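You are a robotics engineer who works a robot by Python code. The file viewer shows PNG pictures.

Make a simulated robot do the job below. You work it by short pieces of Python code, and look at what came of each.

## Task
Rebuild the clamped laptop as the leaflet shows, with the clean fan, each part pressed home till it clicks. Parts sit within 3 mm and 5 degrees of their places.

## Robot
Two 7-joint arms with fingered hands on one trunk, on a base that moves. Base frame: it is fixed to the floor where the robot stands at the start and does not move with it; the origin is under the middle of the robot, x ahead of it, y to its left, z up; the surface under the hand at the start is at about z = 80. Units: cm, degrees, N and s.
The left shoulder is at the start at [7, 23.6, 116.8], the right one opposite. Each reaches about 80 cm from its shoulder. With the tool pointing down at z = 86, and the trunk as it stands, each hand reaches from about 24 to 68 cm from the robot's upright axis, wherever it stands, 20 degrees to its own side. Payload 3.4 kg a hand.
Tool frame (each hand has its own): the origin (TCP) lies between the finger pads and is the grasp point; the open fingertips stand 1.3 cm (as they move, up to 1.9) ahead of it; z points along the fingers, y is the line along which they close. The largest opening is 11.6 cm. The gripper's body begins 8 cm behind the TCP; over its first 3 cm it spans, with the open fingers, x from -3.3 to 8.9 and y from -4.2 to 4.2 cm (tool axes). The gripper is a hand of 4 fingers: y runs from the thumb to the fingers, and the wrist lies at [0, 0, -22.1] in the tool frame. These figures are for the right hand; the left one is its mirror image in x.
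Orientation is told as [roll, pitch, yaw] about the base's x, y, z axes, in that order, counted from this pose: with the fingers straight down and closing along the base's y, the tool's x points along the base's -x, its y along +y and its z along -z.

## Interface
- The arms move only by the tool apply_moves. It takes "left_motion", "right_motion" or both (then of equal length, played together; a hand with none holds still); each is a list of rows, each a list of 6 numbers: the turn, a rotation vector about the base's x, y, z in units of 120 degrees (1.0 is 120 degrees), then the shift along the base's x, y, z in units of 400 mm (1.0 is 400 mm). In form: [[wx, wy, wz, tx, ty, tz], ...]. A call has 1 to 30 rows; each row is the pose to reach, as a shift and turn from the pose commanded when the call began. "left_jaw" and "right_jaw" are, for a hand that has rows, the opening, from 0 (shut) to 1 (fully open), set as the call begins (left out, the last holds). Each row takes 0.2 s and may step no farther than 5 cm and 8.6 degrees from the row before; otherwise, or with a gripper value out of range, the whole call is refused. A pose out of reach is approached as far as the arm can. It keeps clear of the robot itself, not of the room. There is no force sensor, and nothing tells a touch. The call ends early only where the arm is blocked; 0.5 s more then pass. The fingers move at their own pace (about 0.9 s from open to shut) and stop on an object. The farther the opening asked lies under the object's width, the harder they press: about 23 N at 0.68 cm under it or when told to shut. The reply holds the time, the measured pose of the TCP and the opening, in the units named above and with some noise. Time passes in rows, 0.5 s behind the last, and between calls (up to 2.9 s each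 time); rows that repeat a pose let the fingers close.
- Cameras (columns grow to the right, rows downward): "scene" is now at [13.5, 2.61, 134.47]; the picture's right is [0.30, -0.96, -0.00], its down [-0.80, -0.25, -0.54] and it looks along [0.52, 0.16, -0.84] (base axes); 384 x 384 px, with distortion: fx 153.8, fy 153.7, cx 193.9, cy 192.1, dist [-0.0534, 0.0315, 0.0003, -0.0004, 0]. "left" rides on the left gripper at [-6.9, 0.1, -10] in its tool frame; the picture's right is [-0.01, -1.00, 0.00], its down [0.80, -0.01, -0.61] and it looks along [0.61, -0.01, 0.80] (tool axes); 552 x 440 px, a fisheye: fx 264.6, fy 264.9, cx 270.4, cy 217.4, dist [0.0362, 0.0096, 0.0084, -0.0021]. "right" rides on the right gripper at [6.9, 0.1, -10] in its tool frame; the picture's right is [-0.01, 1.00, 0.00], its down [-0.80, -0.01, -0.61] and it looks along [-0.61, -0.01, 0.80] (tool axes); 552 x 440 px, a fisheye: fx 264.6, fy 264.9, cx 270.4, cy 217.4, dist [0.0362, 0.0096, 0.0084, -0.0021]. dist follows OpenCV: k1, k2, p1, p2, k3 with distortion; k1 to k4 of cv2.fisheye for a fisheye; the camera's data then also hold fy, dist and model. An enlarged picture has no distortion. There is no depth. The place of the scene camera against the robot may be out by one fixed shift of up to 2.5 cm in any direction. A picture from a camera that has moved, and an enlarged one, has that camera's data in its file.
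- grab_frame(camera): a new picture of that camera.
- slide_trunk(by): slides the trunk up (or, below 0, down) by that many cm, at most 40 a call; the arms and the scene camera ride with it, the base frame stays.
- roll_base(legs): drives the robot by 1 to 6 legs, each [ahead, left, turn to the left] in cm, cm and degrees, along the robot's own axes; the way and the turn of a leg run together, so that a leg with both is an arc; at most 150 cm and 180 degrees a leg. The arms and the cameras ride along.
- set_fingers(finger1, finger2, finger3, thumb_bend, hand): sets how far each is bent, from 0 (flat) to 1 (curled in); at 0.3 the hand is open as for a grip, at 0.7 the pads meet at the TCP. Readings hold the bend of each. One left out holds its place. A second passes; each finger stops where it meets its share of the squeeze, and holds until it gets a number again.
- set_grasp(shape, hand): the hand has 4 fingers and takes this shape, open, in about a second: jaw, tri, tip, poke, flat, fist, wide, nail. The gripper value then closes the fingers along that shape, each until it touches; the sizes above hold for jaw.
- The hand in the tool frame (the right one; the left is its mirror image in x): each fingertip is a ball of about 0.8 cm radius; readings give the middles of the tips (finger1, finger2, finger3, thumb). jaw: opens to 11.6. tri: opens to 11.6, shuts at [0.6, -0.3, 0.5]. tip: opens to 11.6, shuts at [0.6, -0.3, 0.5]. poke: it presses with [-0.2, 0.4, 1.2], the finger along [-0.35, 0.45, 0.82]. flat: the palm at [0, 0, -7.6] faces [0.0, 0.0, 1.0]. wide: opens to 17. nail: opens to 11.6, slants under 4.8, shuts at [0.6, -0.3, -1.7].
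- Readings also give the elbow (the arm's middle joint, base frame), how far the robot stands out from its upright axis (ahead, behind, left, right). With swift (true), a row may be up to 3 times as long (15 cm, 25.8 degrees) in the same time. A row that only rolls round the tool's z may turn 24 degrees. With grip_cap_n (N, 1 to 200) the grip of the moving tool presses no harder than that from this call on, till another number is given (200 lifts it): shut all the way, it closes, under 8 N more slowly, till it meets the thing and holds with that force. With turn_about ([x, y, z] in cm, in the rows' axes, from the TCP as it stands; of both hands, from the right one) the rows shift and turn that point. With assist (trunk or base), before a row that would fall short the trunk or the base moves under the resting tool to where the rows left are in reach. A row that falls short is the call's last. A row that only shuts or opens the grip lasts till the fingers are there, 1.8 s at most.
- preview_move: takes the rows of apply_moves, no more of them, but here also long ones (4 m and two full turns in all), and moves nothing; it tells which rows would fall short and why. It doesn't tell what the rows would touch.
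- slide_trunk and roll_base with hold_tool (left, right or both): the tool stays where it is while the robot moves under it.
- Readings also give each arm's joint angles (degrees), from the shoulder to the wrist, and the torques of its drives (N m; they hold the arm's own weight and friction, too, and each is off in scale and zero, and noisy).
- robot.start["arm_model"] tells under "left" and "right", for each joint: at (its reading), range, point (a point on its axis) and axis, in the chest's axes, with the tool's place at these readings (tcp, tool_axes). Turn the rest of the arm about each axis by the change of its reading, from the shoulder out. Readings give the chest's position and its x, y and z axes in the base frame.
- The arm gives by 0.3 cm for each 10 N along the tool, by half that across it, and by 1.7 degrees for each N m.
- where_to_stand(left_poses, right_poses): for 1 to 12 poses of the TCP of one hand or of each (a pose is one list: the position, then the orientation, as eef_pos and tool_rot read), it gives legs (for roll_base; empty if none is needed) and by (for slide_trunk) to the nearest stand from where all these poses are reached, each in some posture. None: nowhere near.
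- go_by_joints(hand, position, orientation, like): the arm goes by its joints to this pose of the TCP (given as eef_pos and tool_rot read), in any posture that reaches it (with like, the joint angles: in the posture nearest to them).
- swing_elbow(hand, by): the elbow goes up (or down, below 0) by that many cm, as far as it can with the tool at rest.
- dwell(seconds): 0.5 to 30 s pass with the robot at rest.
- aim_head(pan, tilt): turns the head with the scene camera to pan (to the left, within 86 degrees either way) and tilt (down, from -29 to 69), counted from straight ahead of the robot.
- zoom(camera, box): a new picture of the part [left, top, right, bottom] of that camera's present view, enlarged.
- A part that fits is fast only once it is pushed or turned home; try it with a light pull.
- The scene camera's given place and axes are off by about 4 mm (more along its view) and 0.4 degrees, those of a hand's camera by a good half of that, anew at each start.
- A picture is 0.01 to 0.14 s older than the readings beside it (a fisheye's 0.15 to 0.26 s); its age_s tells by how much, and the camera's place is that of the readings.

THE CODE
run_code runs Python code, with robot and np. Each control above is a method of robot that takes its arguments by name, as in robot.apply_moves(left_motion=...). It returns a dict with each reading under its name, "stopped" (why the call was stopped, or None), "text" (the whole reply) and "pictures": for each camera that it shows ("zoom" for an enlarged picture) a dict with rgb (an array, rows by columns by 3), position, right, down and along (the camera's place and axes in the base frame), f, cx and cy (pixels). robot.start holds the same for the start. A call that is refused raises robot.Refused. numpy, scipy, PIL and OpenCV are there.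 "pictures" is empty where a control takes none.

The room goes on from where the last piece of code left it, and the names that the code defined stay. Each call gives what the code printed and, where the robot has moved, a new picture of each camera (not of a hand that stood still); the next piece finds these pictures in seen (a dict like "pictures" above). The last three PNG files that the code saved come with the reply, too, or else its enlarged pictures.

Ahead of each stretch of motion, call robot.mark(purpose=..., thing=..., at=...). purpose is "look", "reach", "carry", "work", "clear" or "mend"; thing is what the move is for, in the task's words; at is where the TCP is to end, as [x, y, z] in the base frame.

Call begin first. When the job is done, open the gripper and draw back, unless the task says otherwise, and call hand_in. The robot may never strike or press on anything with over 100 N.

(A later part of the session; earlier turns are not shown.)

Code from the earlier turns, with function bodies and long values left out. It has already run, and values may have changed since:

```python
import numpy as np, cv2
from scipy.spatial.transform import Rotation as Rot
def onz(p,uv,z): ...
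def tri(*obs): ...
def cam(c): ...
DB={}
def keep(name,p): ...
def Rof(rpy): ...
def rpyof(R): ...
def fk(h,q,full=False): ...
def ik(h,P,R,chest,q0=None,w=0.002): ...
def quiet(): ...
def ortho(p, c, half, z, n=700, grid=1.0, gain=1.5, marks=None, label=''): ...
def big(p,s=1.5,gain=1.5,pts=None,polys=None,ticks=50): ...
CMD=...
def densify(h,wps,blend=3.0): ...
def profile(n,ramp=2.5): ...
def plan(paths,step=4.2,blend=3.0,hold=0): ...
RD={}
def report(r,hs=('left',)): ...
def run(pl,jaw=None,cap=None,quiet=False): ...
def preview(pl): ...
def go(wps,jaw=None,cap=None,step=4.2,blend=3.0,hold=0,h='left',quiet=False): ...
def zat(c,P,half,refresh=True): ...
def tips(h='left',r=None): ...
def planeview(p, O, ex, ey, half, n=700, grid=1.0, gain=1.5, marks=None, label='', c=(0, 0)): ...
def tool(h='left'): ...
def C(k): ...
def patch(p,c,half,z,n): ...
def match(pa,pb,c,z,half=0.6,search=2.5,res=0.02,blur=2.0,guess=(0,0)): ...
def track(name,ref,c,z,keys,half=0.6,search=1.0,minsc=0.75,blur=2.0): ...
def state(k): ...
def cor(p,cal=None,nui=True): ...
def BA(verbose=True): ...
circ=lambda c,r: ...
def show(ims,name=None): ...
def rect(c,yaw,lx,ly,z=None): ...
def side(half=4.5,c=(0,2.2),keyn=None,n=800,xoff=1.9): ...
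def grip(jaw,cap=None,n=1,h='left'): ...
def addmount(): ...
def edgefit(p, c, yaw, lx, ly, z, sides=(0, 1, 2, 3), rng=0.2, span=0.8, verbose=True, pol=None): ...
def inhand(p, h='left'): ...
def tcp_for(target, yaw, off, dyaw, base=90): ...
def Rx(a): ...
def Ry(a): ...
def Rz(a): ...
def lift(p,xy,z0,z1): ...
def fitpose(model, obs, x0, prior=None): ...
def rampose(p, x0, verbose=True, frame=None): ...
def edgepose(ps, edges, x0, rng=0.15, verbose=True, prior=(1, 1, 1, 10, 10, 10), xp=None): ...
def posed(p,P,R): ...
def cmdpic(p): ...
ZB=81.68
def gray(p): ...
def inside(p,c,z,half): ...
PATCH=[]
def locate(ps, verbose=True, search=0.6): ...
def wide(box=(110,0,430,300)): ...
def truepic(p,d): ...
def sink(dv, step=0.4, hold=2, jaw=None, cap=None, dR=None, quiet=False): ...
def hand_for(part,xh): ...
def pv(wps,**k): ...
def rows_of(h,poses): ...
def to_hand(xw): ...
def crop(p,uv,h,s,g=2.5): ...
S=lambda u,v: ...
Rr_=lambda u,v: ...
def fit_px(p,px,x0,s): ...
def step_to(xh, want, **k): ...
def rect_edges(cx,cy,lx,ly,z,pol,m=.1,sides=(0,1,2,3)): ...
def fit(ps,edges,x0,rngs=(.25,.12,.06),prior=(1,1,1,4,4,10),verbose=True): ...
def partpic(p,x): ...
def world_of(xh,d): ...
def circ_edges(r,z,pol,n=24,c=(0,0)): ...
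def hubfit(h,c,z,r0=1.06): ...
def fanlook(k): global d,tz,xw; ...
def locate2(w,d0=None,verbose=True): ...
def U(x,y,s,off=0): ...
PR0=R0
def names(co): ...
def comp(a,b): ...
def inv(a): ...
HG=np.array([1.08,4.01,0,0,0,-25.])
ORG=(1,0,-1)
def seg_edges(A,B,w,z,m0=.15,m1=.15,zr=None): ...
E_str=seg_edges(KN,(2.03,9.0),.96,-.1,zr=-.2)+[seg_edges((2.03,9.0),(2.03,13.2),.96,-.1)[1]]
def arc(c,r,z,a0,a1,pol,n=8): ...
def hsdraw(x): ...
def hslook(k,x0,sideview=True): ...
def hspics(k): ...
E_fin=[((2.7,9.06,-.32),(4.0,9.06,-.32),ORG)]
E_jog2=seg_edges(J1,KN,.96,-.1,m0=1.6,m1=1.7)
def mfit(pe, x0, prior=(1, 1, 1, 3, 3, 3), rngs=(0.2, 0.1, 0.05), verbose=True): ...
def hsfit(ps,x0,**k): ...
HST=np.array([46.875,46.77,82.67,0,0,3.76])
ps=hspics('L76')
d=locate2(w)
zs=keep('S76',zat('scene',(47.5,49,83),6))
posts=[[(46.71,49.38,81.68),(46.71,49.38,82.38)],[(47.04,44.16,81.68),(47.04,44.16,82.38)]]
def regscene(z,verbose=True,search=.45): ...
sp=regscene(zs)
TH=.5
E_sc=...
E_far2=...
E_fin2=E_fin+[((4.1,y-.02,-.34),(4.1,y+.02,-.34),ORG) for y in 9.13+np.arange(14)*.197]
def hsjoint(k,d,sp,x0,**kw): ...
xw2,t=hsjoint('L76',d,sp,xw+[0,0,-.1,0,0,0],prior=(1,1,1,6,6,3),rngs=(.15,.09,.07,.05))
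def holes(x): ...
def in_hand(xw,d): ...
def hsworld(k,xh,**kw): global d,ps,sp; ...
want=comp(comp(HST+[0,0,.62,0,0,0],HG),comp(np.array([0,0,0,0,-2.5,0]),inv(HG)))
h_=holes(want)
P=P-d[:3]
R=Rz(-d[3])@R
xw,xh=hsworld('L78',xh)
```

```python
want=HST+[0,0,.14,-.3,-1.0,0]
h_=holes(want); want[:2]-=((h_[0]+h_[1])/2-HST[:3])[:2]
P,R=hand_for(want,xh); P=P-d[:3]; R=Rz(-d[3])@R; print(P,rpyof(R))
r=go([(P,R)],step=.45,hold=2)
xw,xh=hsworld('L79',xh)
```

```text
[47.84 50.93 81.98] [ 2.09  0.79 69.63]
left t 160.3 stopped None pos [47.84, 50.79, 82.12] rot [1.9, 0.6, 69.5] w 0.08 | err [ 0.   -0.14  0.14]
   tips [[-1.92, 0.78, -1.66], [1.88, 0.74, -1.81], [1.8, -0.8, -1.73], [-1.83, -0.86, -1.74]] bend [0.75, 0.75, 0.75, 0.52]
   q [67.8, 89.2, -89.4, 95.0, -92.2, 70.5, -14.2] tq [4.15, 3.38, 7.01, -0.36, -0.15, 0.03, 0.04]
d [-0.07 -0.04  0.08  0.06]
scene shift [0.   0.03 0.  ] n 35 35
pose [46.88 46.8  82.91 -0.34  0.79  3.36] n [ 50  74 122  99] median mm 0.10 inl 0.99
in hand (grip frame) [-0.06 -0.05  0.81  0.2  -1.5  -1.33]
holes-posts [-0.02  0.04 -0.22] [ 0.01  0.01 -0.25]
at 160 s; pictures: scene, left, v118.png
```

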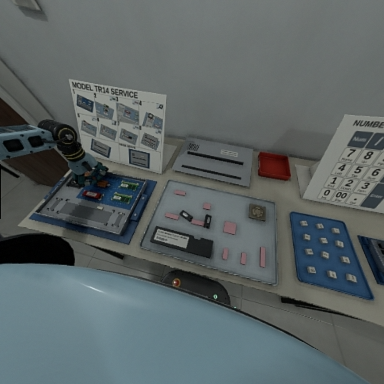

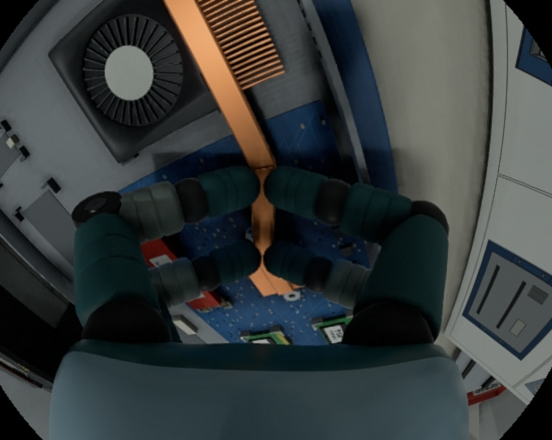

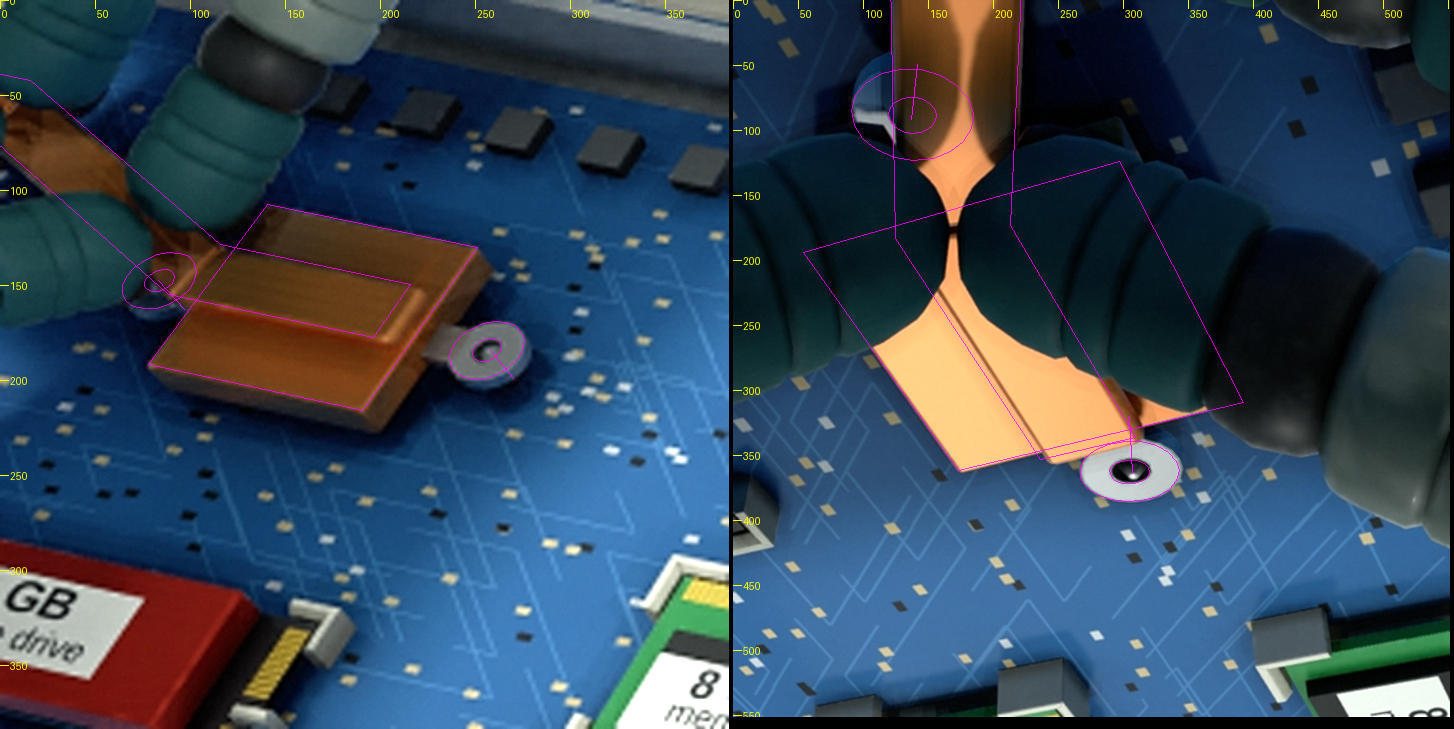

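```python
P=CMD['left'][0]+[0,0,-.95]
robot.mark(purpose='work',thing='heatsink (press home)',at=[float(v) for v in P])
r=go([(P,None)],step=.3,hold=2)
xw,xh=hsworld('L80',xh+[0,0,.05,0,0,0])
```

```text
left t 162.1 stopped None pos [47.75, 50.65, 81.99] rot [2.0, 0.4, 69.7] w 0.28 | err [-0.09 -0.28  0.96]
   tips [[-1.87, 0.96, -1.87], [1.86, 0.84, -1.93], [1.9, -0.85, -1.91], [-1.85, -0.84, -1.86]] bend [0.75, 0.75, 0.75, 0.51]
   q [67.3, 88.6, -89.5, 94.1, -92.3, 70.0, -14.3] tq [0.43, 1.53, -0.08, -0.47, 0.13, -0.03, 0.05]
d [-0.12 -0.13  0.69  0.39]
scene shift [-0.    0.03  0.  ] n 36 36
pose [46.85 46.76 82.74 -0.34 -0.86  3.66] n [ 50  68 124  97] median mm 0.10 inl 1.00
in hand (grip frame) [-0.09 -0.01  1.01  0.89 -3.   -1.38]
holes-posts [-0.01  0.   -0.38] [-0.02 -0.03 -0.41]
at 162 s; pictures: scene, v119.png
```

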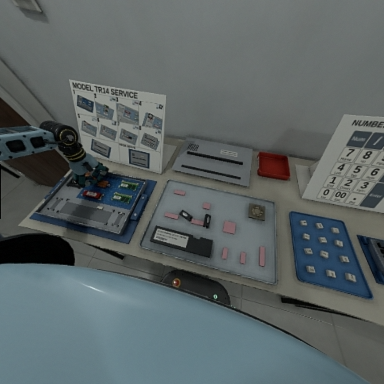

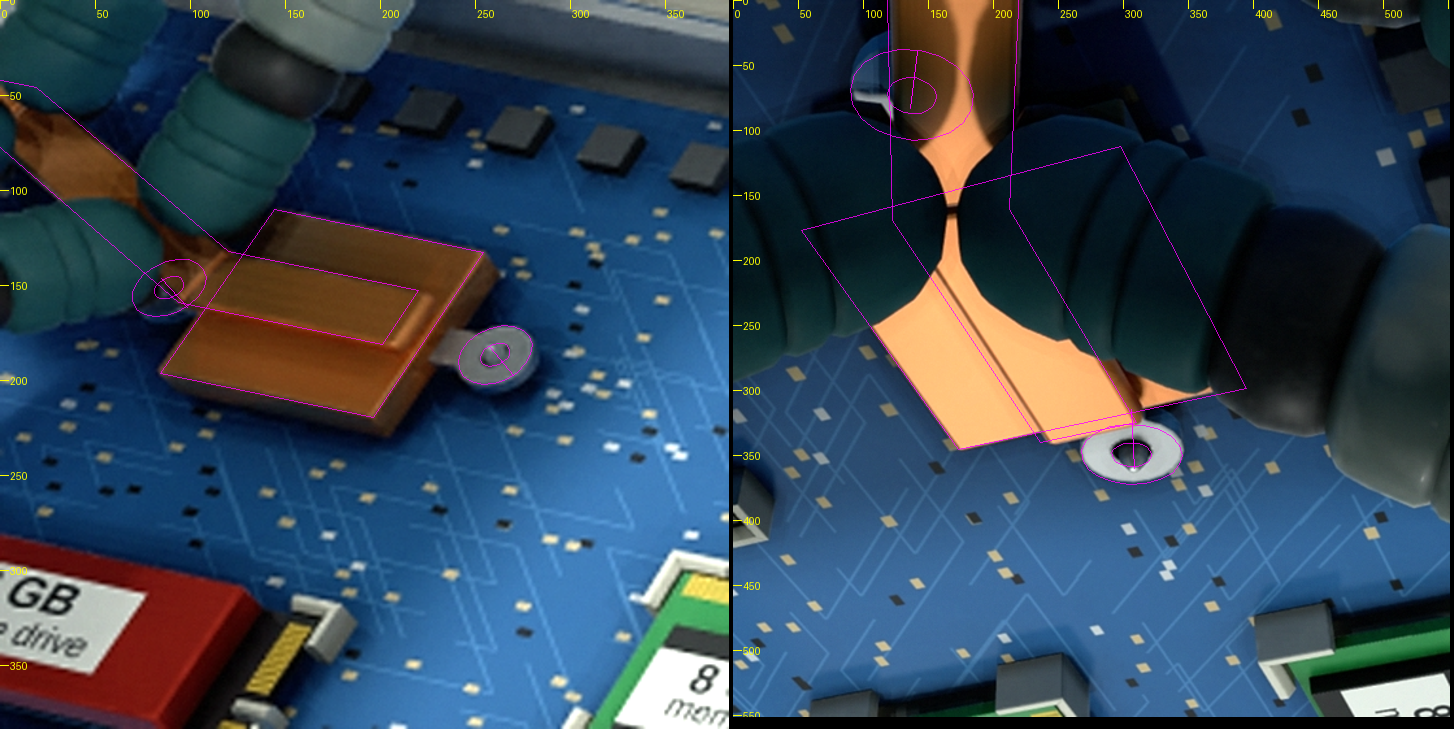

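```python
P=CMD['left'][0]+[0,0,1.3]
robot.mark(purpose='work',thing='heatsink (light pull to check the click)',at=[float(v) for v in P])
r=go([(P,None)],step=.45,hold=2,jaw=0,cap=4)
xw0=xw.copy()
ps=hspics('L81'); w=keep('L81',wide((60,60,460,400))); d=locate2(w)
zs=keep('S81',zat('scene',(47.5,49,83),6)); sp=regscene(zs)
xw,t=hsjoint('L81',d,sp,xw0,prior=(1,1,1,6,6,3),rngs=(.12,.09,.07,.05)); print(comp(in_hand(xw,d),HG))
show([big(sp,1.9,gain=1.6,polys=hsdraw(xw0)+posts),big(t[0],1.3,gain=1.6,polys=hsdraw(xw0)+posts)])
```

```text
left t 163.5 stopped None pos [47.71, 50.79, 82.48] rot [2.3, 0.7, 69.7] w 0.0 | err [-0.13 -0.14  0.15]
   tips [[-1.89, 0.61, -1.92], [1.88, 0.7, -1.94], [1.96, -0.7, -1.89], [-1.89, -0.73, -1.77]] bend [0.76, 0.76, 0.76, 0.53]
   q [67.6, 89.2, -88.7, 95.0, -92.1, 71.4, -14.2] tq [4.34, 3.25, 6.93, -0.99, -0.05, 0.11, 0.01]
TCP true-cmd [ 0.14  0.13 -0.11] yaw 0.19 n 44 inl 44
  total [-0.08 -0.06 -0.06  0.19]
scene shift [0.   0.03 0.  ] n 35 35
pose [46.85 46.77 82.76 -0.01 -1.04  3.49] n [ 48  63 128  97] median mm 0.12 inl 1.00
[-0.08 -0.06  0.51  1.27 -3.02 -1.35]
at 164 s; pictures: scene, left, v120.png
```

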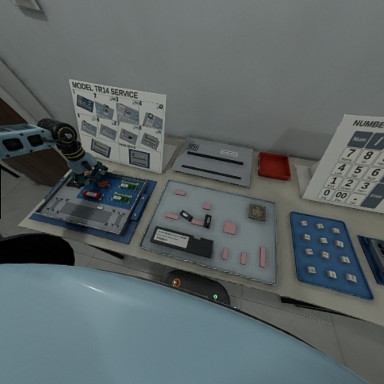

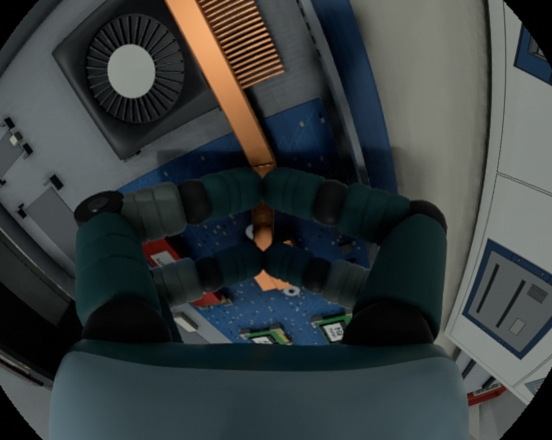

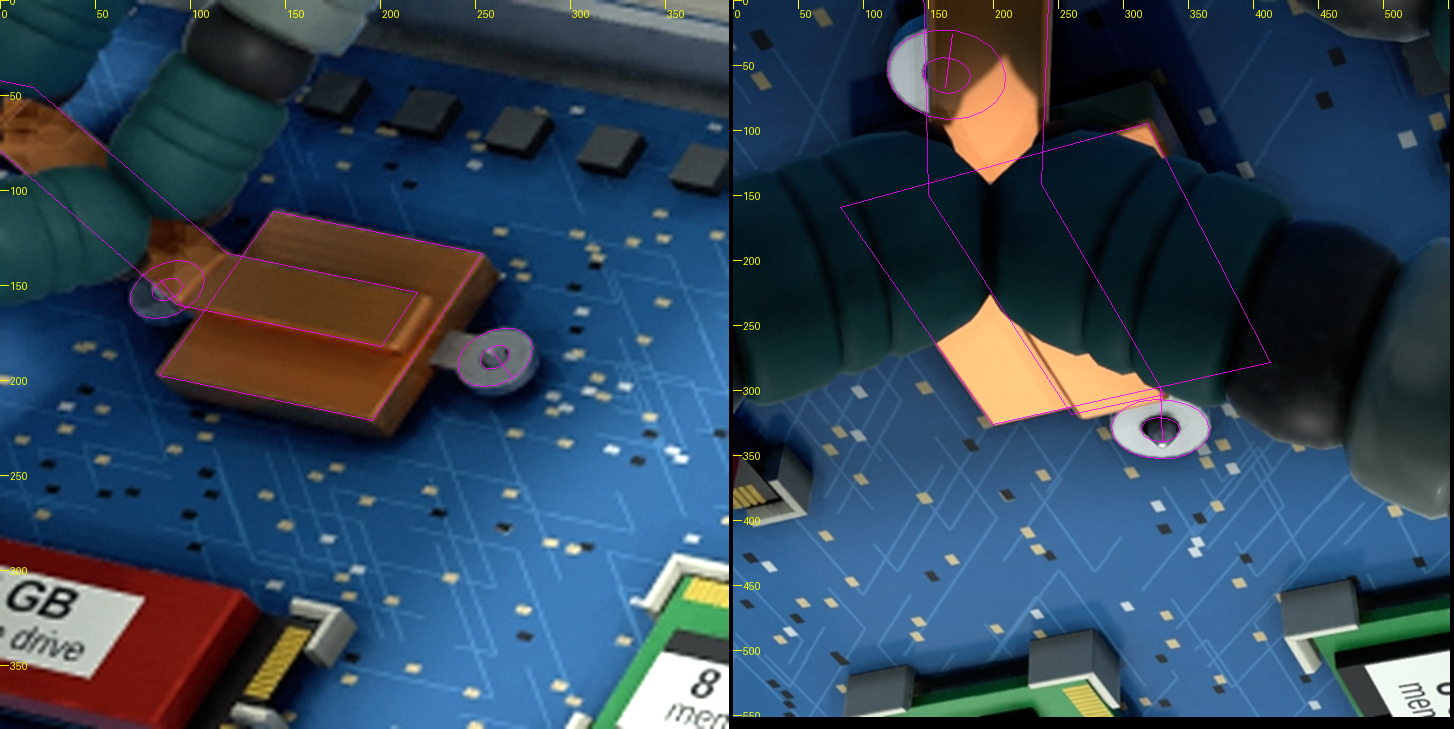

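```python
D81=d.copy()
z=keep('L81_spkL',zat('left',(36,60,81.8),4)); T81=truepic(z,D81)
zs=keep('S81_spk',zat('scene',(44,6,81),8)); zr=keep('R81_spk',zat('right',(44,6,81),6))
show([ortho(T81,(36,60),4,81.55,n=600,grid=.5),ortho(C('L0_spkL'),(36,60),4,81.55,n=600,grid=.5),ortho(C('L0_spkR'),(36.5,33),4,81.55,n=600,grid=.5)])
show([big(zs,2.0,gain=2),big(zr,1.4,gain=2)])
```

```text
at 164 s; pictures: v121.png, v122.png
```

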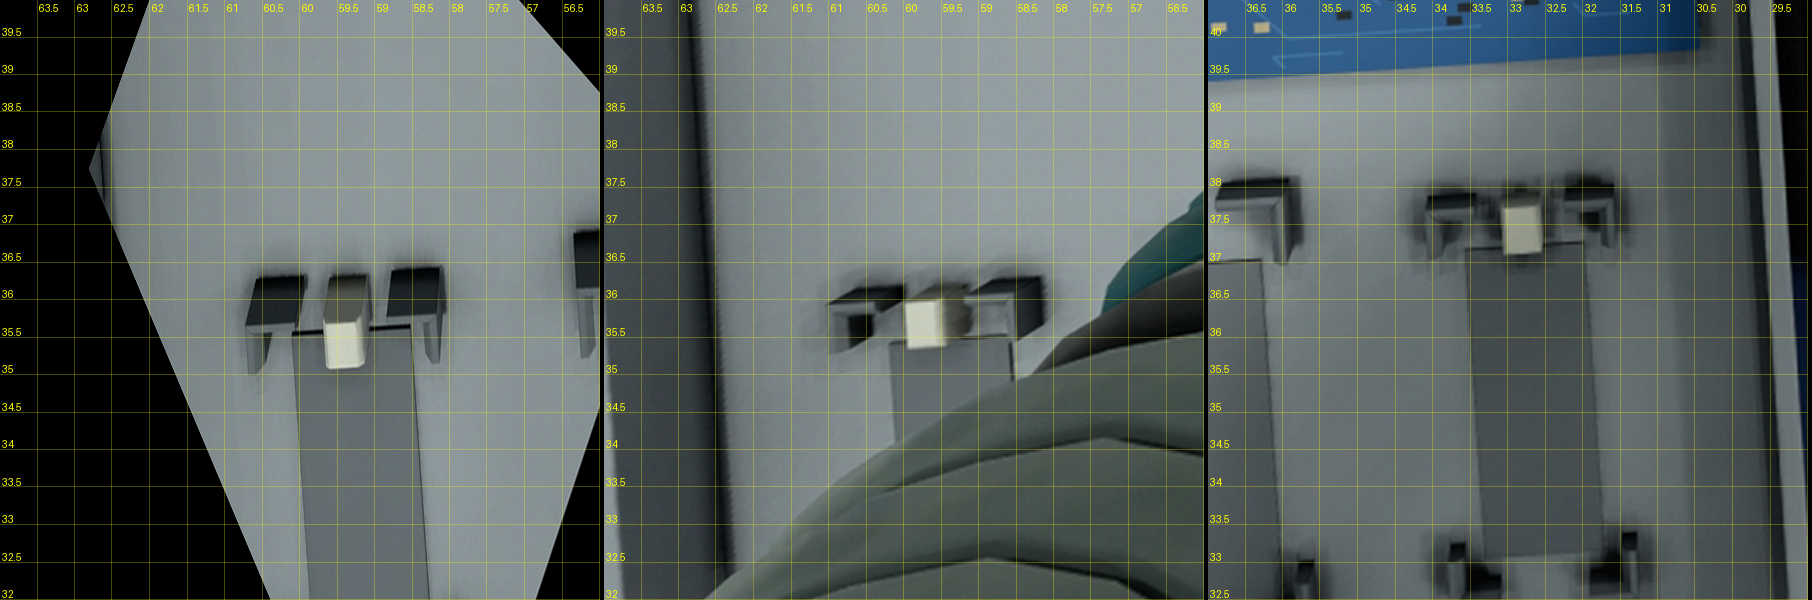

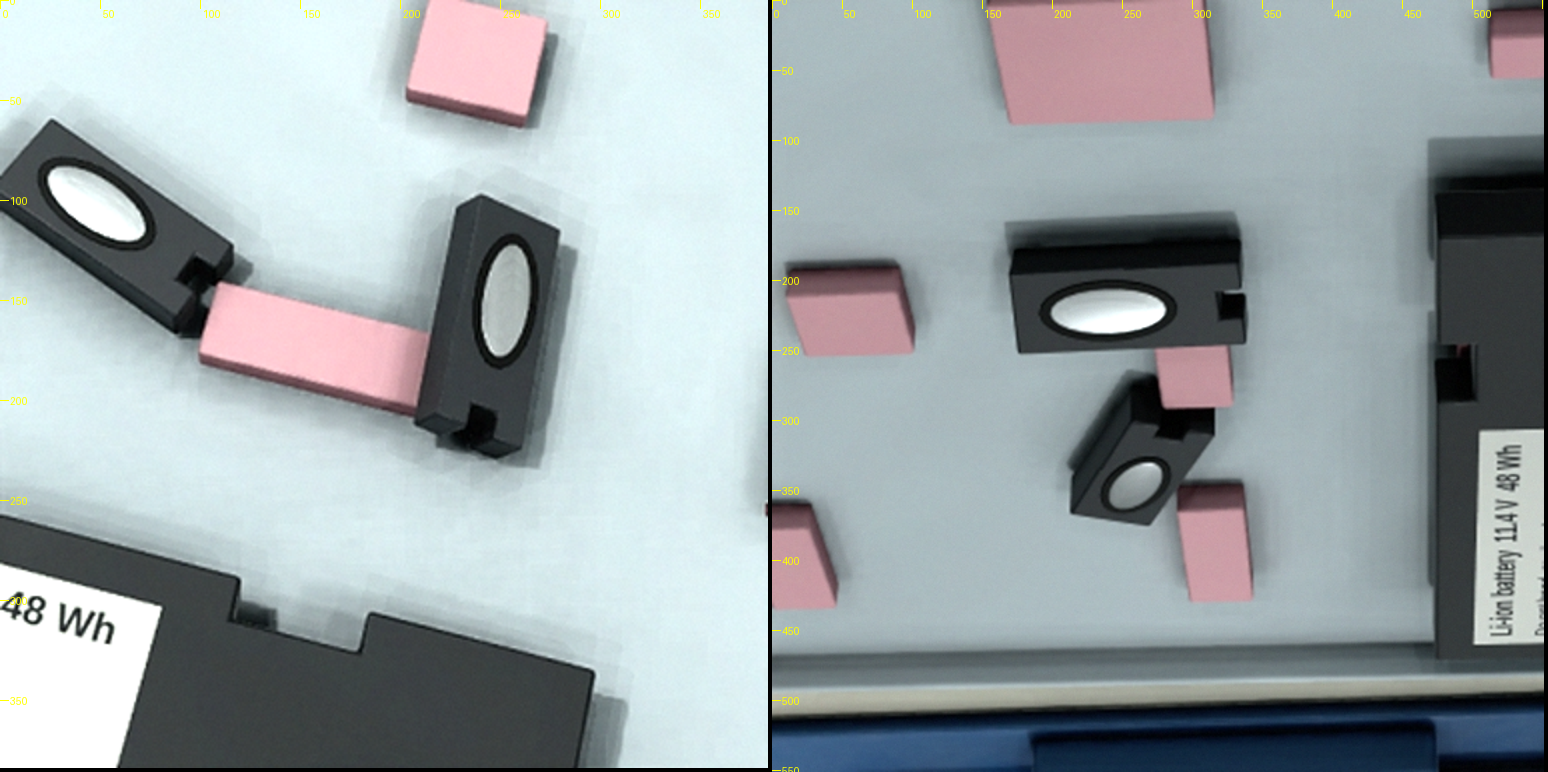

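```python
z=keep('L81_spkL2',zat('left',(33.5,59.2,81.8),4)); T81=truepic(z,D81)
zsR=keep('S81_bayR',zat('scene',(36,33.5,81.8),6)); zsL=keep('S81_bayL',zat('scene',(34,58,81.8),6,refresh=False))
pR=C('L0_spkR')
edgefit(pR,(35.15,32.7),3.76,4.15,1.6,81.55,rng=.2,span=.5,pol=None)
edgefit(T81,(33.5,59.2),3.76,4.15,1.6,81.55,rng=.2,span=.5,sides=(1,3))
show([ortho(pR,(35.3,32.7),3.2,82.05,n=600,grid=.5),ortho(C('S81_bayR'),(35.3,32.7),3.2,82.05,n=600,grid=.5),ortho(pR,(35.3,32.7),3.2,81.55,n=600,grid=.5)])
show([ortho(T81,(33.6,59.2),3.2,82.05,n=600,grid=.5),ortho(C('S81_bayL'),(33.6,59.2),3.2,82.05,n=600,grid=.5),ortho(T81,(33.6,59.2),3.2,81.55,n=600,grid=.5)])
```

```text
centre [35.11 32.64] yaw 3.74 size 4.04 1.63 {0: (np.float64(4.5), np.float64(0.68)), 1: (np.float64(3.7), np.float64(1.0)), 2: (np.float64(3.9), np.float64(1.0)), 3: (np.float64(3.8), np.float64(1.0))}
centre [33.5  59.17] yaw 3.94 size 4.15 1.61 {1: (np.float64(4.0), np.float64(1.0)), 3: (np.float64(3.9), np.float64(0.88))}
at 164 s; pictures: v123.png, v124.png
```

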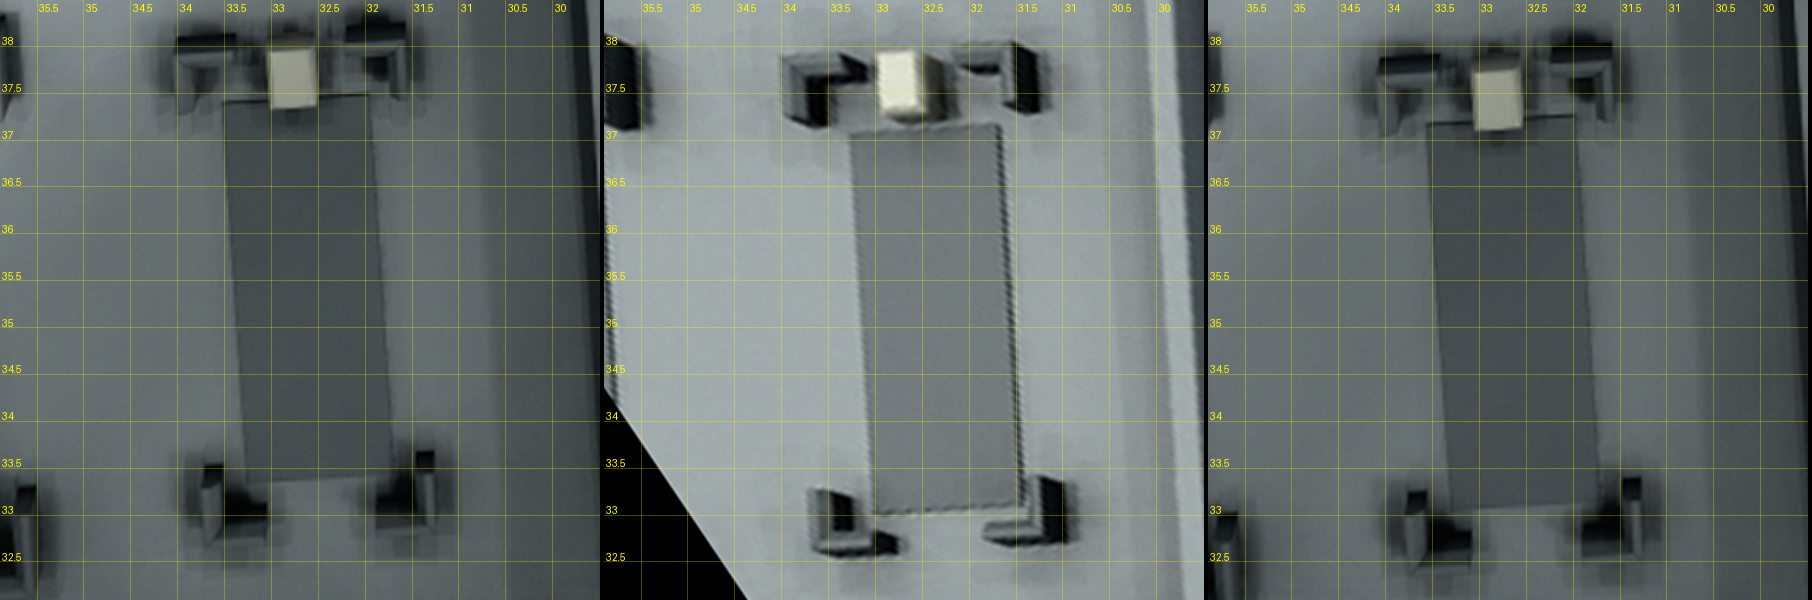

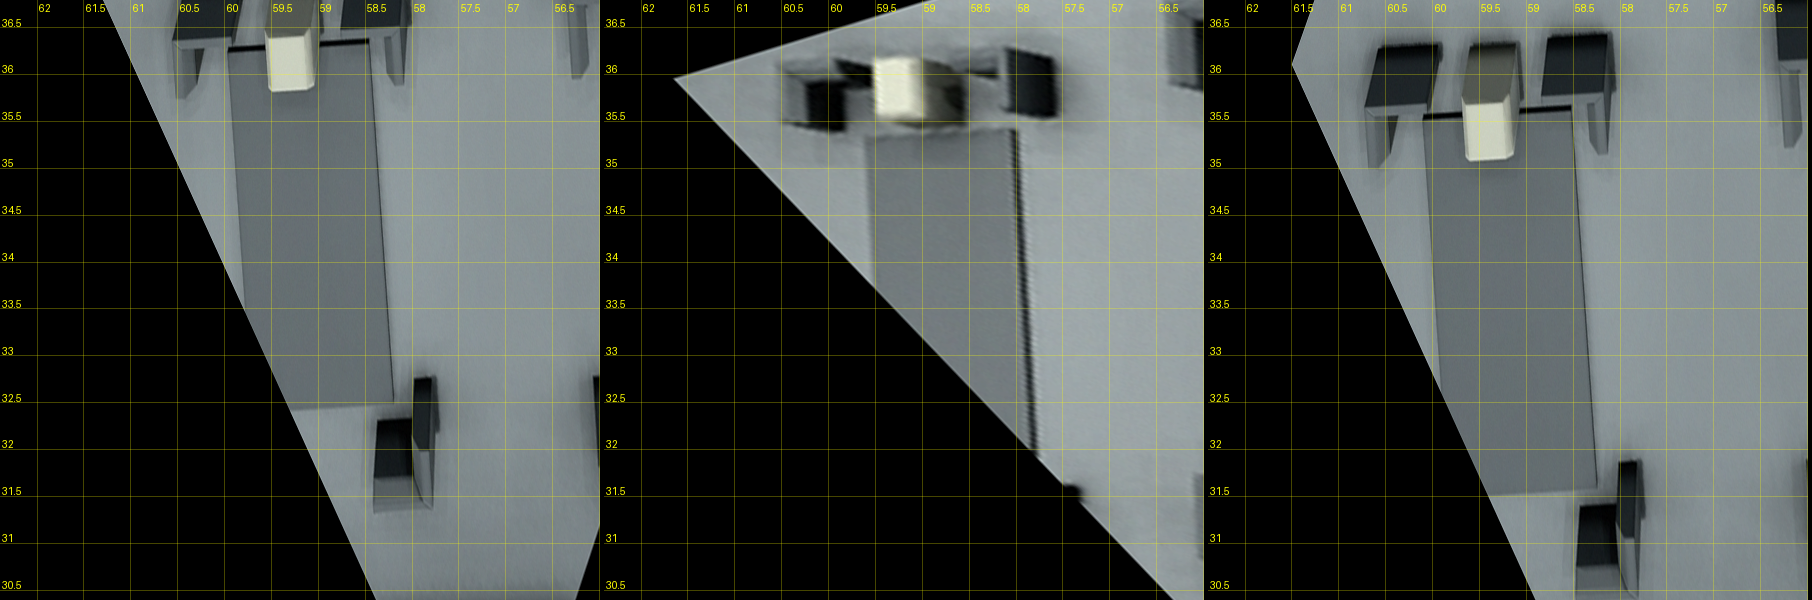

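```python
SS,RS=C('S81_spk'),C('R81_spk')
c1={'f+':[(SS,U(481,195,2)),(RS,U(1018,352,1.4,772)),(PR0,U(166,241,1.3))],'f-':[(SS,U(560,231,2)),(RS,U(1010,273,1.4,772)),(PR0,U(92,249,1.3))],
'n-':[(SS,U(521,450,2)),(RS,U(1241,264,1.4,772)),(PR0,U(126,35,1.3))],'n+':[(SS,U(440,414,2)),(RS,U(1246,343,1.4,772)),(PR0,U(207,24,1.3))]}
c2={'f+x':[(SS,U(52,120,2)),(RS,U(1071,511,1.4,772)),(PR0,U(455,214,1.3))],'f-x':[(RS,U(1150,525,1.4,772)),(PR0,U(508,135,1.3))],
'n+x':[(SS,U(234,245,2)),(RS,U(1129,418,1.4,772)),(PR0,U(328,143,1.3))],'n-x':[(SS,U(175,315,2)),(RS,U(1214,436,1.4,772)),(PR0,U(381,63,1.3))]}
Q1={k:tri(*o)[0] for k,o in c1.items()}; Q2={k:tri(*o)[0] for k,o in c2.items()}
print(Q1);print(Q2)
# part frame: +y toward the notch, origin on the top face
def frame(nl,nr,fl,fr):
    o=(nl+nr+fl+fr)/4; ey=(nl+nr-fl-fr)/2; ex=(nr+fr-nl-fl)/2; print('size',np.linalg.norm(ex),np.linalg.norm(ey))
    ey/=np.linalg.norm(ey); ex-=ey*(ex@ey); ex/=np.linalg.norm(ex); return np.r_[o,Rot.from_matrix(np.c_[ex,ey,np.cross(ex,ey)]).as_euler('xyz',degrees=True)]
SP1=frame(Q1['n-'],Q1['n+'],Q1['f-'],Q1['f+']); SP2=frame(Q2['n+x'],Q2['n-x'],Q2['f+x'],Q2['f-x']); print(SP1,SP2)
print(robot.start['arm_model']['left'] if False else [j['range'] for j in robot.start['arm_model']['left']['joints']] if 'joints' in robot.start['arm_model']['left'] else robot.start['arm_model']['left'])
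```

```text
{'f+': array([46.61,  3.33, 81.91]), 'f-': array([46.75,  1.59, 81.02]), 'n-': array([41.99,  1.22, 81.08]), 'n+': array([41.91,  2.93, 81.96])}
{'f+x': array([46.03, 12.3 , 81.07]), 'f-x': array([44.21, 13.05, 81.03]), 'n+x': array([44.44,  7.8 , 81.07]), 'n-x': array([42.64,  8.49, 81.15])}
size 1.9458637951051732 4.746551321824185
size 1.9415560111292502 4.796755538438134
[ 44.31   2.27  81.49   0.75 -27.24  94.34] [ 44.33  10.41  81.08   0.71  -0.55 160.77]
{'at': [78.69, 59.58, -55.53, 101.43, -91.03, 115.19, -50.13], 'range': [[-66.0, 170.0], [-23.0, 147.0], [-147.0, 147.0], [2.0, 144.0], [-164.0, 164.0], [-115.0, 115.0], [-172.0, 172.0]], 'point': [[6.64, 16.83, 0.04], [6.64, 23.52, 0.05], [10.71, 30.59, -0.75], [22.54, 45.91, -1.41], [31.11, 42.46, 2.72], [45.4, 30.48, 11.57], [45.43, 30.48, 6.07]], 'axis': [[0.0, -1.0, -0.0008], [0.1931, -0.0008, 0.9812], [-0.4968, -0.8624, 0.0971], [0.3197, -0.2859, -0.9034], [-0.6924, 0.5804, -0.4287], [0.641, 0.7676, 0.0039], [-0.0052, -0.0008, 1.0]], 'slides': [False, False, False, False, False, False, False], 'tcp': [45.52, 30.5, -10.57], 'tool_axes': [[-1.0, -0.0001, -0.0052], [-0.0001, 1.0, 0.0008], [0.0052, 0.0008, -1.0]]}
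at 164 s; pictures: none, as the robot has not moved
```

```python
SPL=np.array([33.56,59.17,82.55,0,0,-86.24]); SPR=np.array([35.30,32.66,82.55,0,0,-86.24])
SP1g=SP1.copy(); SP1g[3]=0; SP1g[4]=-24
xg=np.array([-.13,0,.8,0,0,180.])
chest=np.array([10.4,0,116.7]); q=np.array(RD['left_joint angles'])
for nm,pp in(('sp1',SP1g),('left bay',SPL),('sp2',SP2),('right bay',SPR)):
    P,R=hand_for(pp,xg); q,e=ik('left',P,R,chest,q); print(nm,P,rpyof(R),q,round(e,3))
Pg,Rg=hand_for(SP1g,xg); P,R=hand_for(SP1g,xg-[0,0,3,0,0,0])
P0=CMD['left'][0]
pl=plan({'left':[(P0+[0,-1.5,5],[0,0,66]),(P+[.3,3,5],Rot.from_matrix(R).as_matrix()),(P+Rg@np.array([0,0,-1.5]),R),(P,R)]},step=4.2,blend=3.0,hold=3)
preview(pl); print(np.array([p[0] for p in pl['left']]))
```

```text
sp1 [44.3   2.47 80.71] [24.    0.    4.34] [  72.8     4.88 -101.99   92.9  -105.5   101.83    6.07] 0.001
left bay [33.55 59.3  81.75] [   0.      0.   -176.24] [  78.14  114.49 -106.21  100.23  -89.77   62.76   78.73] 0.002
sp2 [44.44 10.36 80.28] [ 0.55  0.7  70.78] [  79.1    40.09 -107.01  120.32 -108.96   73.58   64.82] 0.001
right bay [35.29 32.79 81.75] [   0.      0.   -176.24] [  77.54  101.33 -111.56  142.4  -116.34   68.22  139.5 ] 0.002
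19 rows: every row is in reach
left fingertips at the last pose, as now bent (base frame): [[46.2, 1.0, 85.5], [42.4, 0.8, 85.5], [42.5, -0.4, 84.9], [46.3, -0.1, 84.9]]
[[47.84 50.56 83.57]
 [47.82 49.54 86.14]
 [47.62 46.38 87.4 ]
 [47.34 42.33 87.5 ]
 [47.06 38.29 87.6 ]
 [46.78 34.24 87.7 ]
 [46.5  30.19 87.81]
 [46.22 26.14 87.91]
 [45.93 22.1  88.01]
 [45.65 18.05 88.11]
 [45.37 14.   88.21]
 [45.09  9.95 88.31]
 [44.81  5.93 88.35]
 [44.57  2.56 86.75]
 [44.43  0.84 84.62]
 [44.39  1.26 83.45]
 [44.39  1.26 83.45]
 [44.39  1.26 83.45]
 [44.39  1.26 83.45]]
at 164 s; pictures: scene
```

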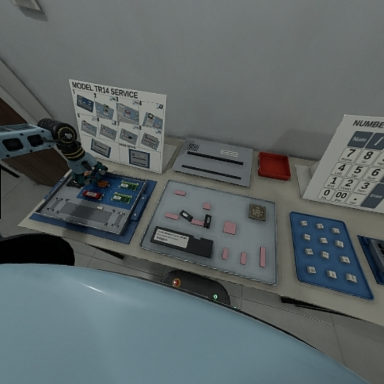

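```python
pl=plan({'left':[(P0+[0,-1.5,5],[0,0,66]),(P+[.2,1.2,4.2],R),(P,R)]},step=4.2,blend=3.0,hold=3)
robot.mark(purpose='reach',thing='speaker (leaning one)',at=[float(v) for v in P])
r=run(pl,{'left':3.0},cap=20)
z=keep('L82z',zat('left',SP1[:3],3.6)); h=inhand(z)
x0=to_hand(SP1); print(x0)
def spdraw(x):
    out=[[(-.97,-2.385,0),(.97,-2.385,0),(.97,2.385,0),(.33,2.385,0),(.33,1.8,0),(-.33,1.8,0),(-.33,2.385,0),(-.97,2.385,0)]]
    R=Rot.from_euler('xyz',x[3:],degrees=True); return [R.apply(np.array(o,float))+x[:3] for o in out]
show([big(h,1.3,gain=2.5,polys=spdraw(x0)),ortho(partpic(h,x0),(0,0),3,0,n=700,grid=.5,gain=3)])
```

```text
left t 168.3 stopped None pos [44.26, 1.3, 83.48] rot [24.1, -0.1, 4.5] w 2.97 | err [-0.13  0.04  0.03]
   tips [[-1.84, 2.3, -1.66], [1.88, 2.22, -1.7], [1.94, -2.32, -1.64], [-1.91, -2.29, -1.69]] bend [0.63, 0.63, 0.63, 0.48]
   q [84.4, 1.0, -108.0, 94.0, -93.6, 96.2, 9.1] tq [7.57, -1.23, 6.99, -0.32, 0.02, 0.45, 0.04]
[ -0.13  -0.    -2.2    0.75  -3.24 180.  ]
at 168 s; pictures: scene, left, v125.png
```

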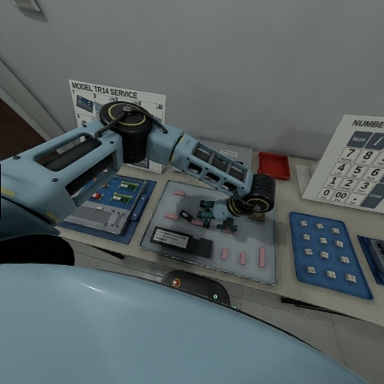

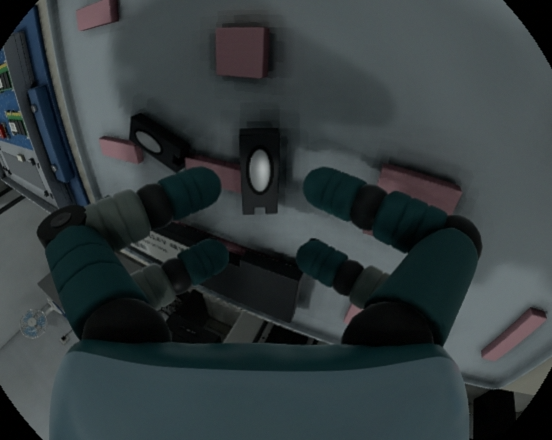

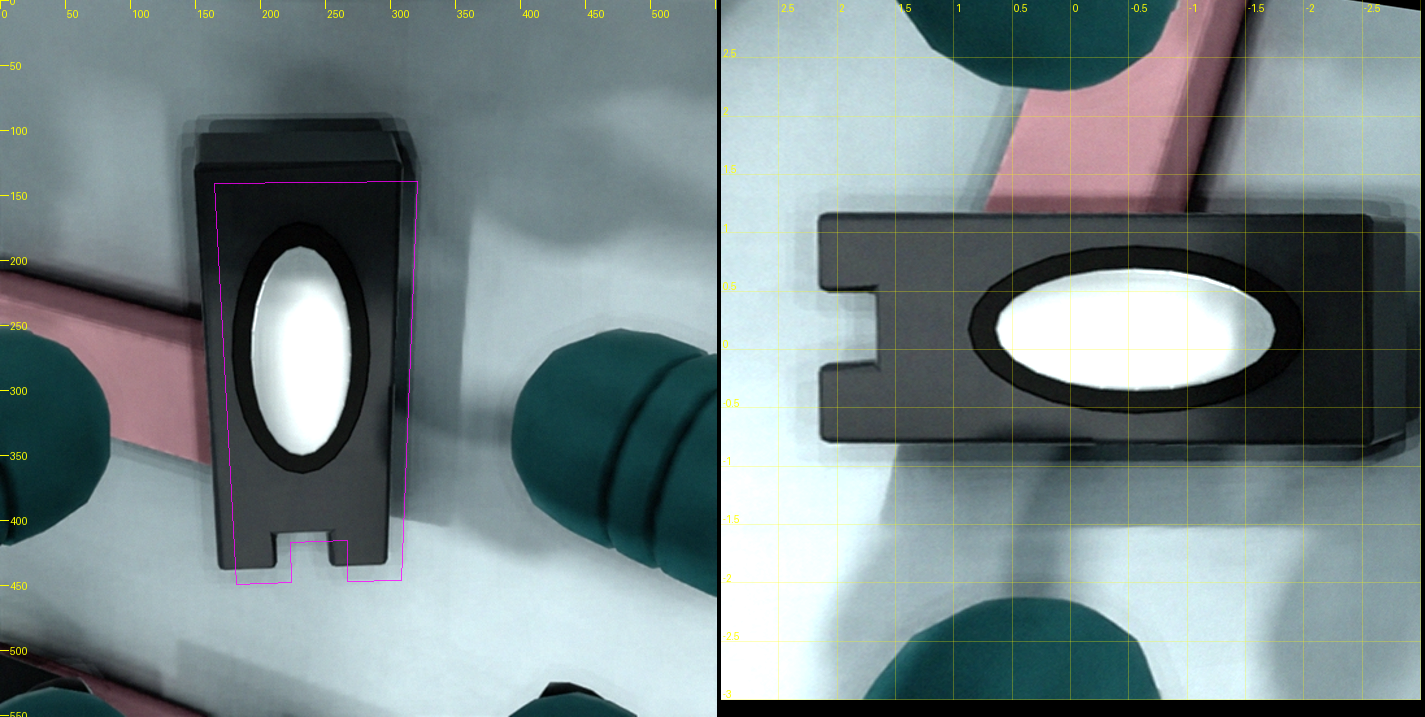

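```python
def ell(c,a,b,z,pol,n=20,a0=0,a1=360):
    t=np.radians(np.linspace(a0,a1,n+1)); P=[(c[0]+a*np.cos(u),c[1]+b*np.sin(u),z) for u in t]
    return [(P[i],P[i+1],pol) for i in range(n)]
SPE=[((.98,-2.25,-.02),(.98,2.25,-.02),-1),((-.98,2.25,-.02),(-.98,-2.25,-.02),-1),((.9,2.38,-.02),(.4,2.38,-.02),-1),((-.4,2.38,-.02),(-.9,2.38,-.02),-1),((.25,1.88,-.02),(-.25,1.88,-.02),-1)]+ell((0,-.335),.525,1.21,0,1)
def spdraw(x):
    out=[[(-.98,-2.38,0),(.98,-2.38,0),(.98,2.38,0),(.32,2.38,0),(.32,1.88,0),(-.32,1.88,0),(-.32,2.38,0),(-.98,2.38,0)],[(.52*np.cos(a),-.335+1.2*np.sin(a),0) for a in np.linspace(0,2*np.pi,24)]]
    R=Rot.from_euler('xyz',x[3:],degrees=True); return [R.apply(np.array(o,float))+x[:3] for o in out]
x1=mfit([(h,SPE)],comp(x0,np.array([.18,-.22,0,0,0,0])),prior=(1,1,.3,1,1,3),rngs=(.12,.07,.05))
want=np.array([-.13,0,.8,0,-3,180.])
P,R=step_to(x1,np.r_[want[:3],x1[3],x1[4],180]); print(P,rpyof(R))
robot.mark(purpose='reach',thing='speaker (leaning one)',at=[float(v) for v in P])
r=go([(P,R)],step=1.1,hold=3,jaw=1.65,cap=20)
z=keep('L83z',zat('left',SP1[:3],3.4)); h=inhand(z)
SPE2=[((.98,-2.3,-.02),(.98,-2.2,-.02),-1),((.98,-.4,-.02),(.98,1.4,-.02),-1),((-.98,1.4,-.02),(-.98,-.4,-.02),-1),((.45,2.38,-.02),(.35,2.38,-.02),-1),((-.35,2.38,-.02),(-.45,2.38,-.02),-1),((.25,1.88,-.02),(-.25,1.88,-.02),-1)]+ell((0,-.335),.525,1.21,0,1)
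x2=mfit([(h,SPE2)],np.r_[want[:3],x1[3],x1[4],180],prior=(1,1,.3,1,1,3),rngs=(.25,.12,.07,.05))
show([big(h,1.3,gain=2.5,polys=spdraw(x2)),big(zat('scene',SP1[:3]+[0,-2,0],7),1.8,gain=2)])
```

```text
pose [ -0.31   0.25  -2.12   0.5   -3.55 179.78] n [153] median mm 0.06 inl 1.00
[44.54  2.62 80.86] [24.    0.09  4.15]
left t 169.8 stopped None pos [44.3, 2.56, 80.8] rot [24.2, 0.0, 4.0] w 1.53 | err [-0.24 -0.06 -0.06]
   tips [[-1.97, 1.61, -1.8], [1.91, 1.66, -1.73], [1.87, -1.54, -1.66], [-1.92, -1.58, -1.71]] bend [0.7, 0.7, 0.7, 0.48]
   q [82.3, 2.5, -110.9, 93.7, -96.2, 93.4, 7.9] tq [7.38, -1.67, 6.3, -0.2, -0.08, 0.42, -0.01]
pose [ -0.11  -0.01   0.77   0.42  -3.63 180.07] n [93] median mm 0.06 inl 1.00
at 170 s; pictures: scene, left, v126.png
```

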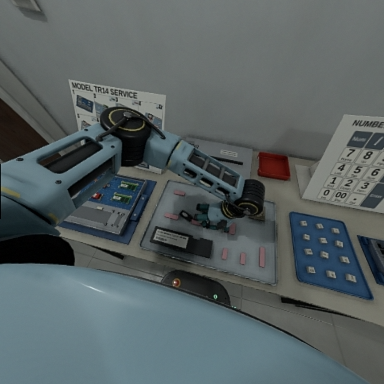

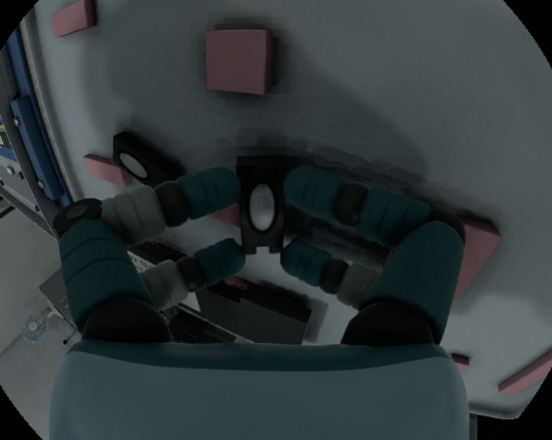

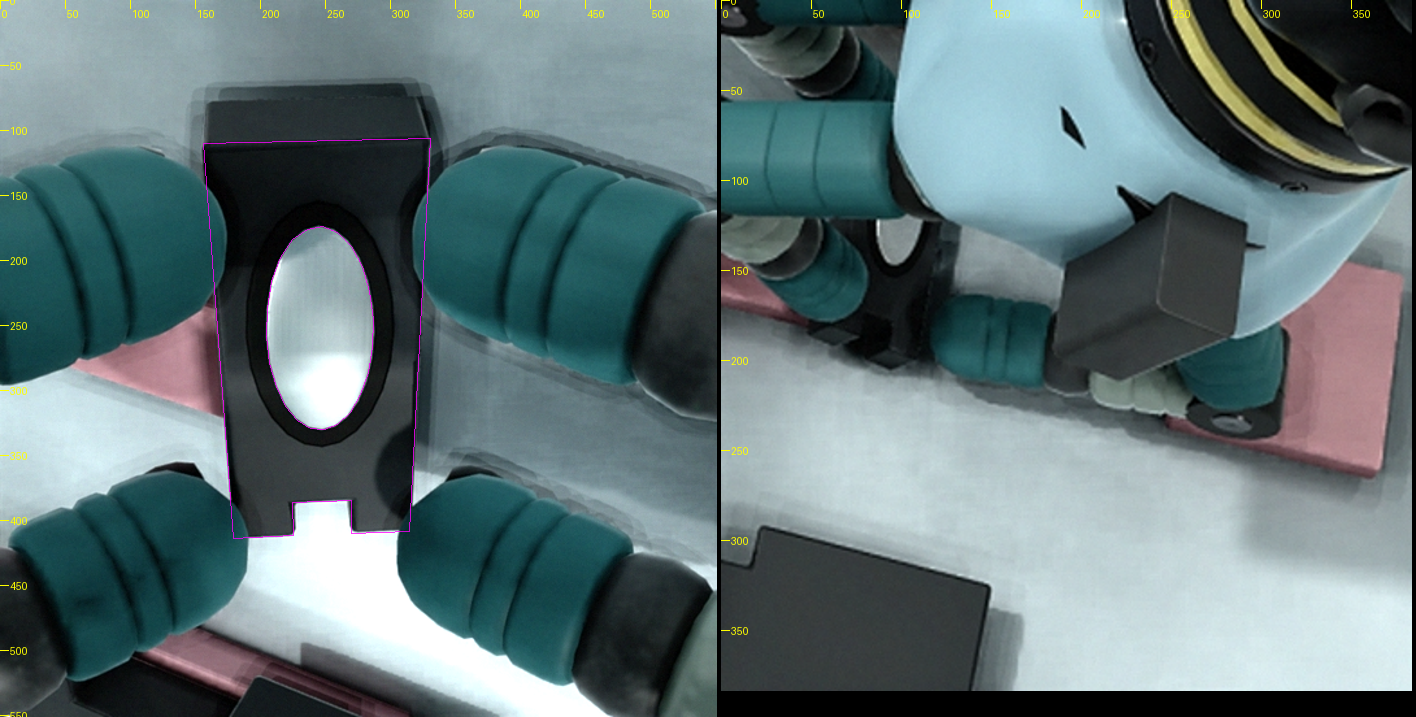

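```python
r=sink([0,0,-.06],step=.1,hold=2,jaw=0,cap=4,quiet=True); print(RD['left_width'],RD['left_fingertips'])
if 0.6<RD['left_width']<1.1:
    robot.mark(purpose='carry',thing='speaker (to the left bay)',at=[33.55,59.3,81.8])
    r=go([(CMD['left'][0]+[0,-.3,2.2],None)],step=.8,hold=2)
z=keep('L84z',zat('left',tool()[0]+tool()[1]@np.array([0,0,-.8]),3.4)); h=inhand(z)
SPE3=[((.98,-.3,-.02),(.98,1.1,-.02),-1),((-.98,1.1,-.02),(-.98,-.3,-.02),-1),((.25,1.88,-.02),(-.25,1.88,-.02),-1),((-.8,-2.38,-1),(.8,-2.38,-1),-1)]+ell((0,-.335),.525,1.21,0,1)
x3=mfit([(h,SPE3)],x2,prior=(1,1,.3,2,2,3),rngs=(.15,.07,.05))
show([big(h,1.3,gain=2.5,polys=spdraw(x3))])
```

```text
0.85 [[-1.86, 1.27, -1.59], [1.94, 1.27, -1.63], [1.93, -1.3, -1.67], [-1.87, -1.12, -1.71]]
left t 172.3 stopped None pos [44.54, 2.2, 83.1] rot [24.2, 0.0, 4.0] w 0.85 | err [ 0.   -0.14  0.1 ]
   tips [[-1.86, 1.27, -1.59], [1.94, 1.27, -1.63], [1.93, -1.3, -1.67], [-1.87, -1.12, -1.71]] bend [0.72, 0.72, 0.72, 0.48]
   q [84.4, 2.6, -108.7, 94.8, -94.2, 95.5, 8.1] tq [7.66, -2.38, 6.82, -0.72, -0.01, 0.48, -0.05]
pose [ -0.13  -0.07   0.68   0.83  -2.39 180.44] n [97] median mm 0.10 inl 1.00
at 172 s; pictures: scene, left, v127.png
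```

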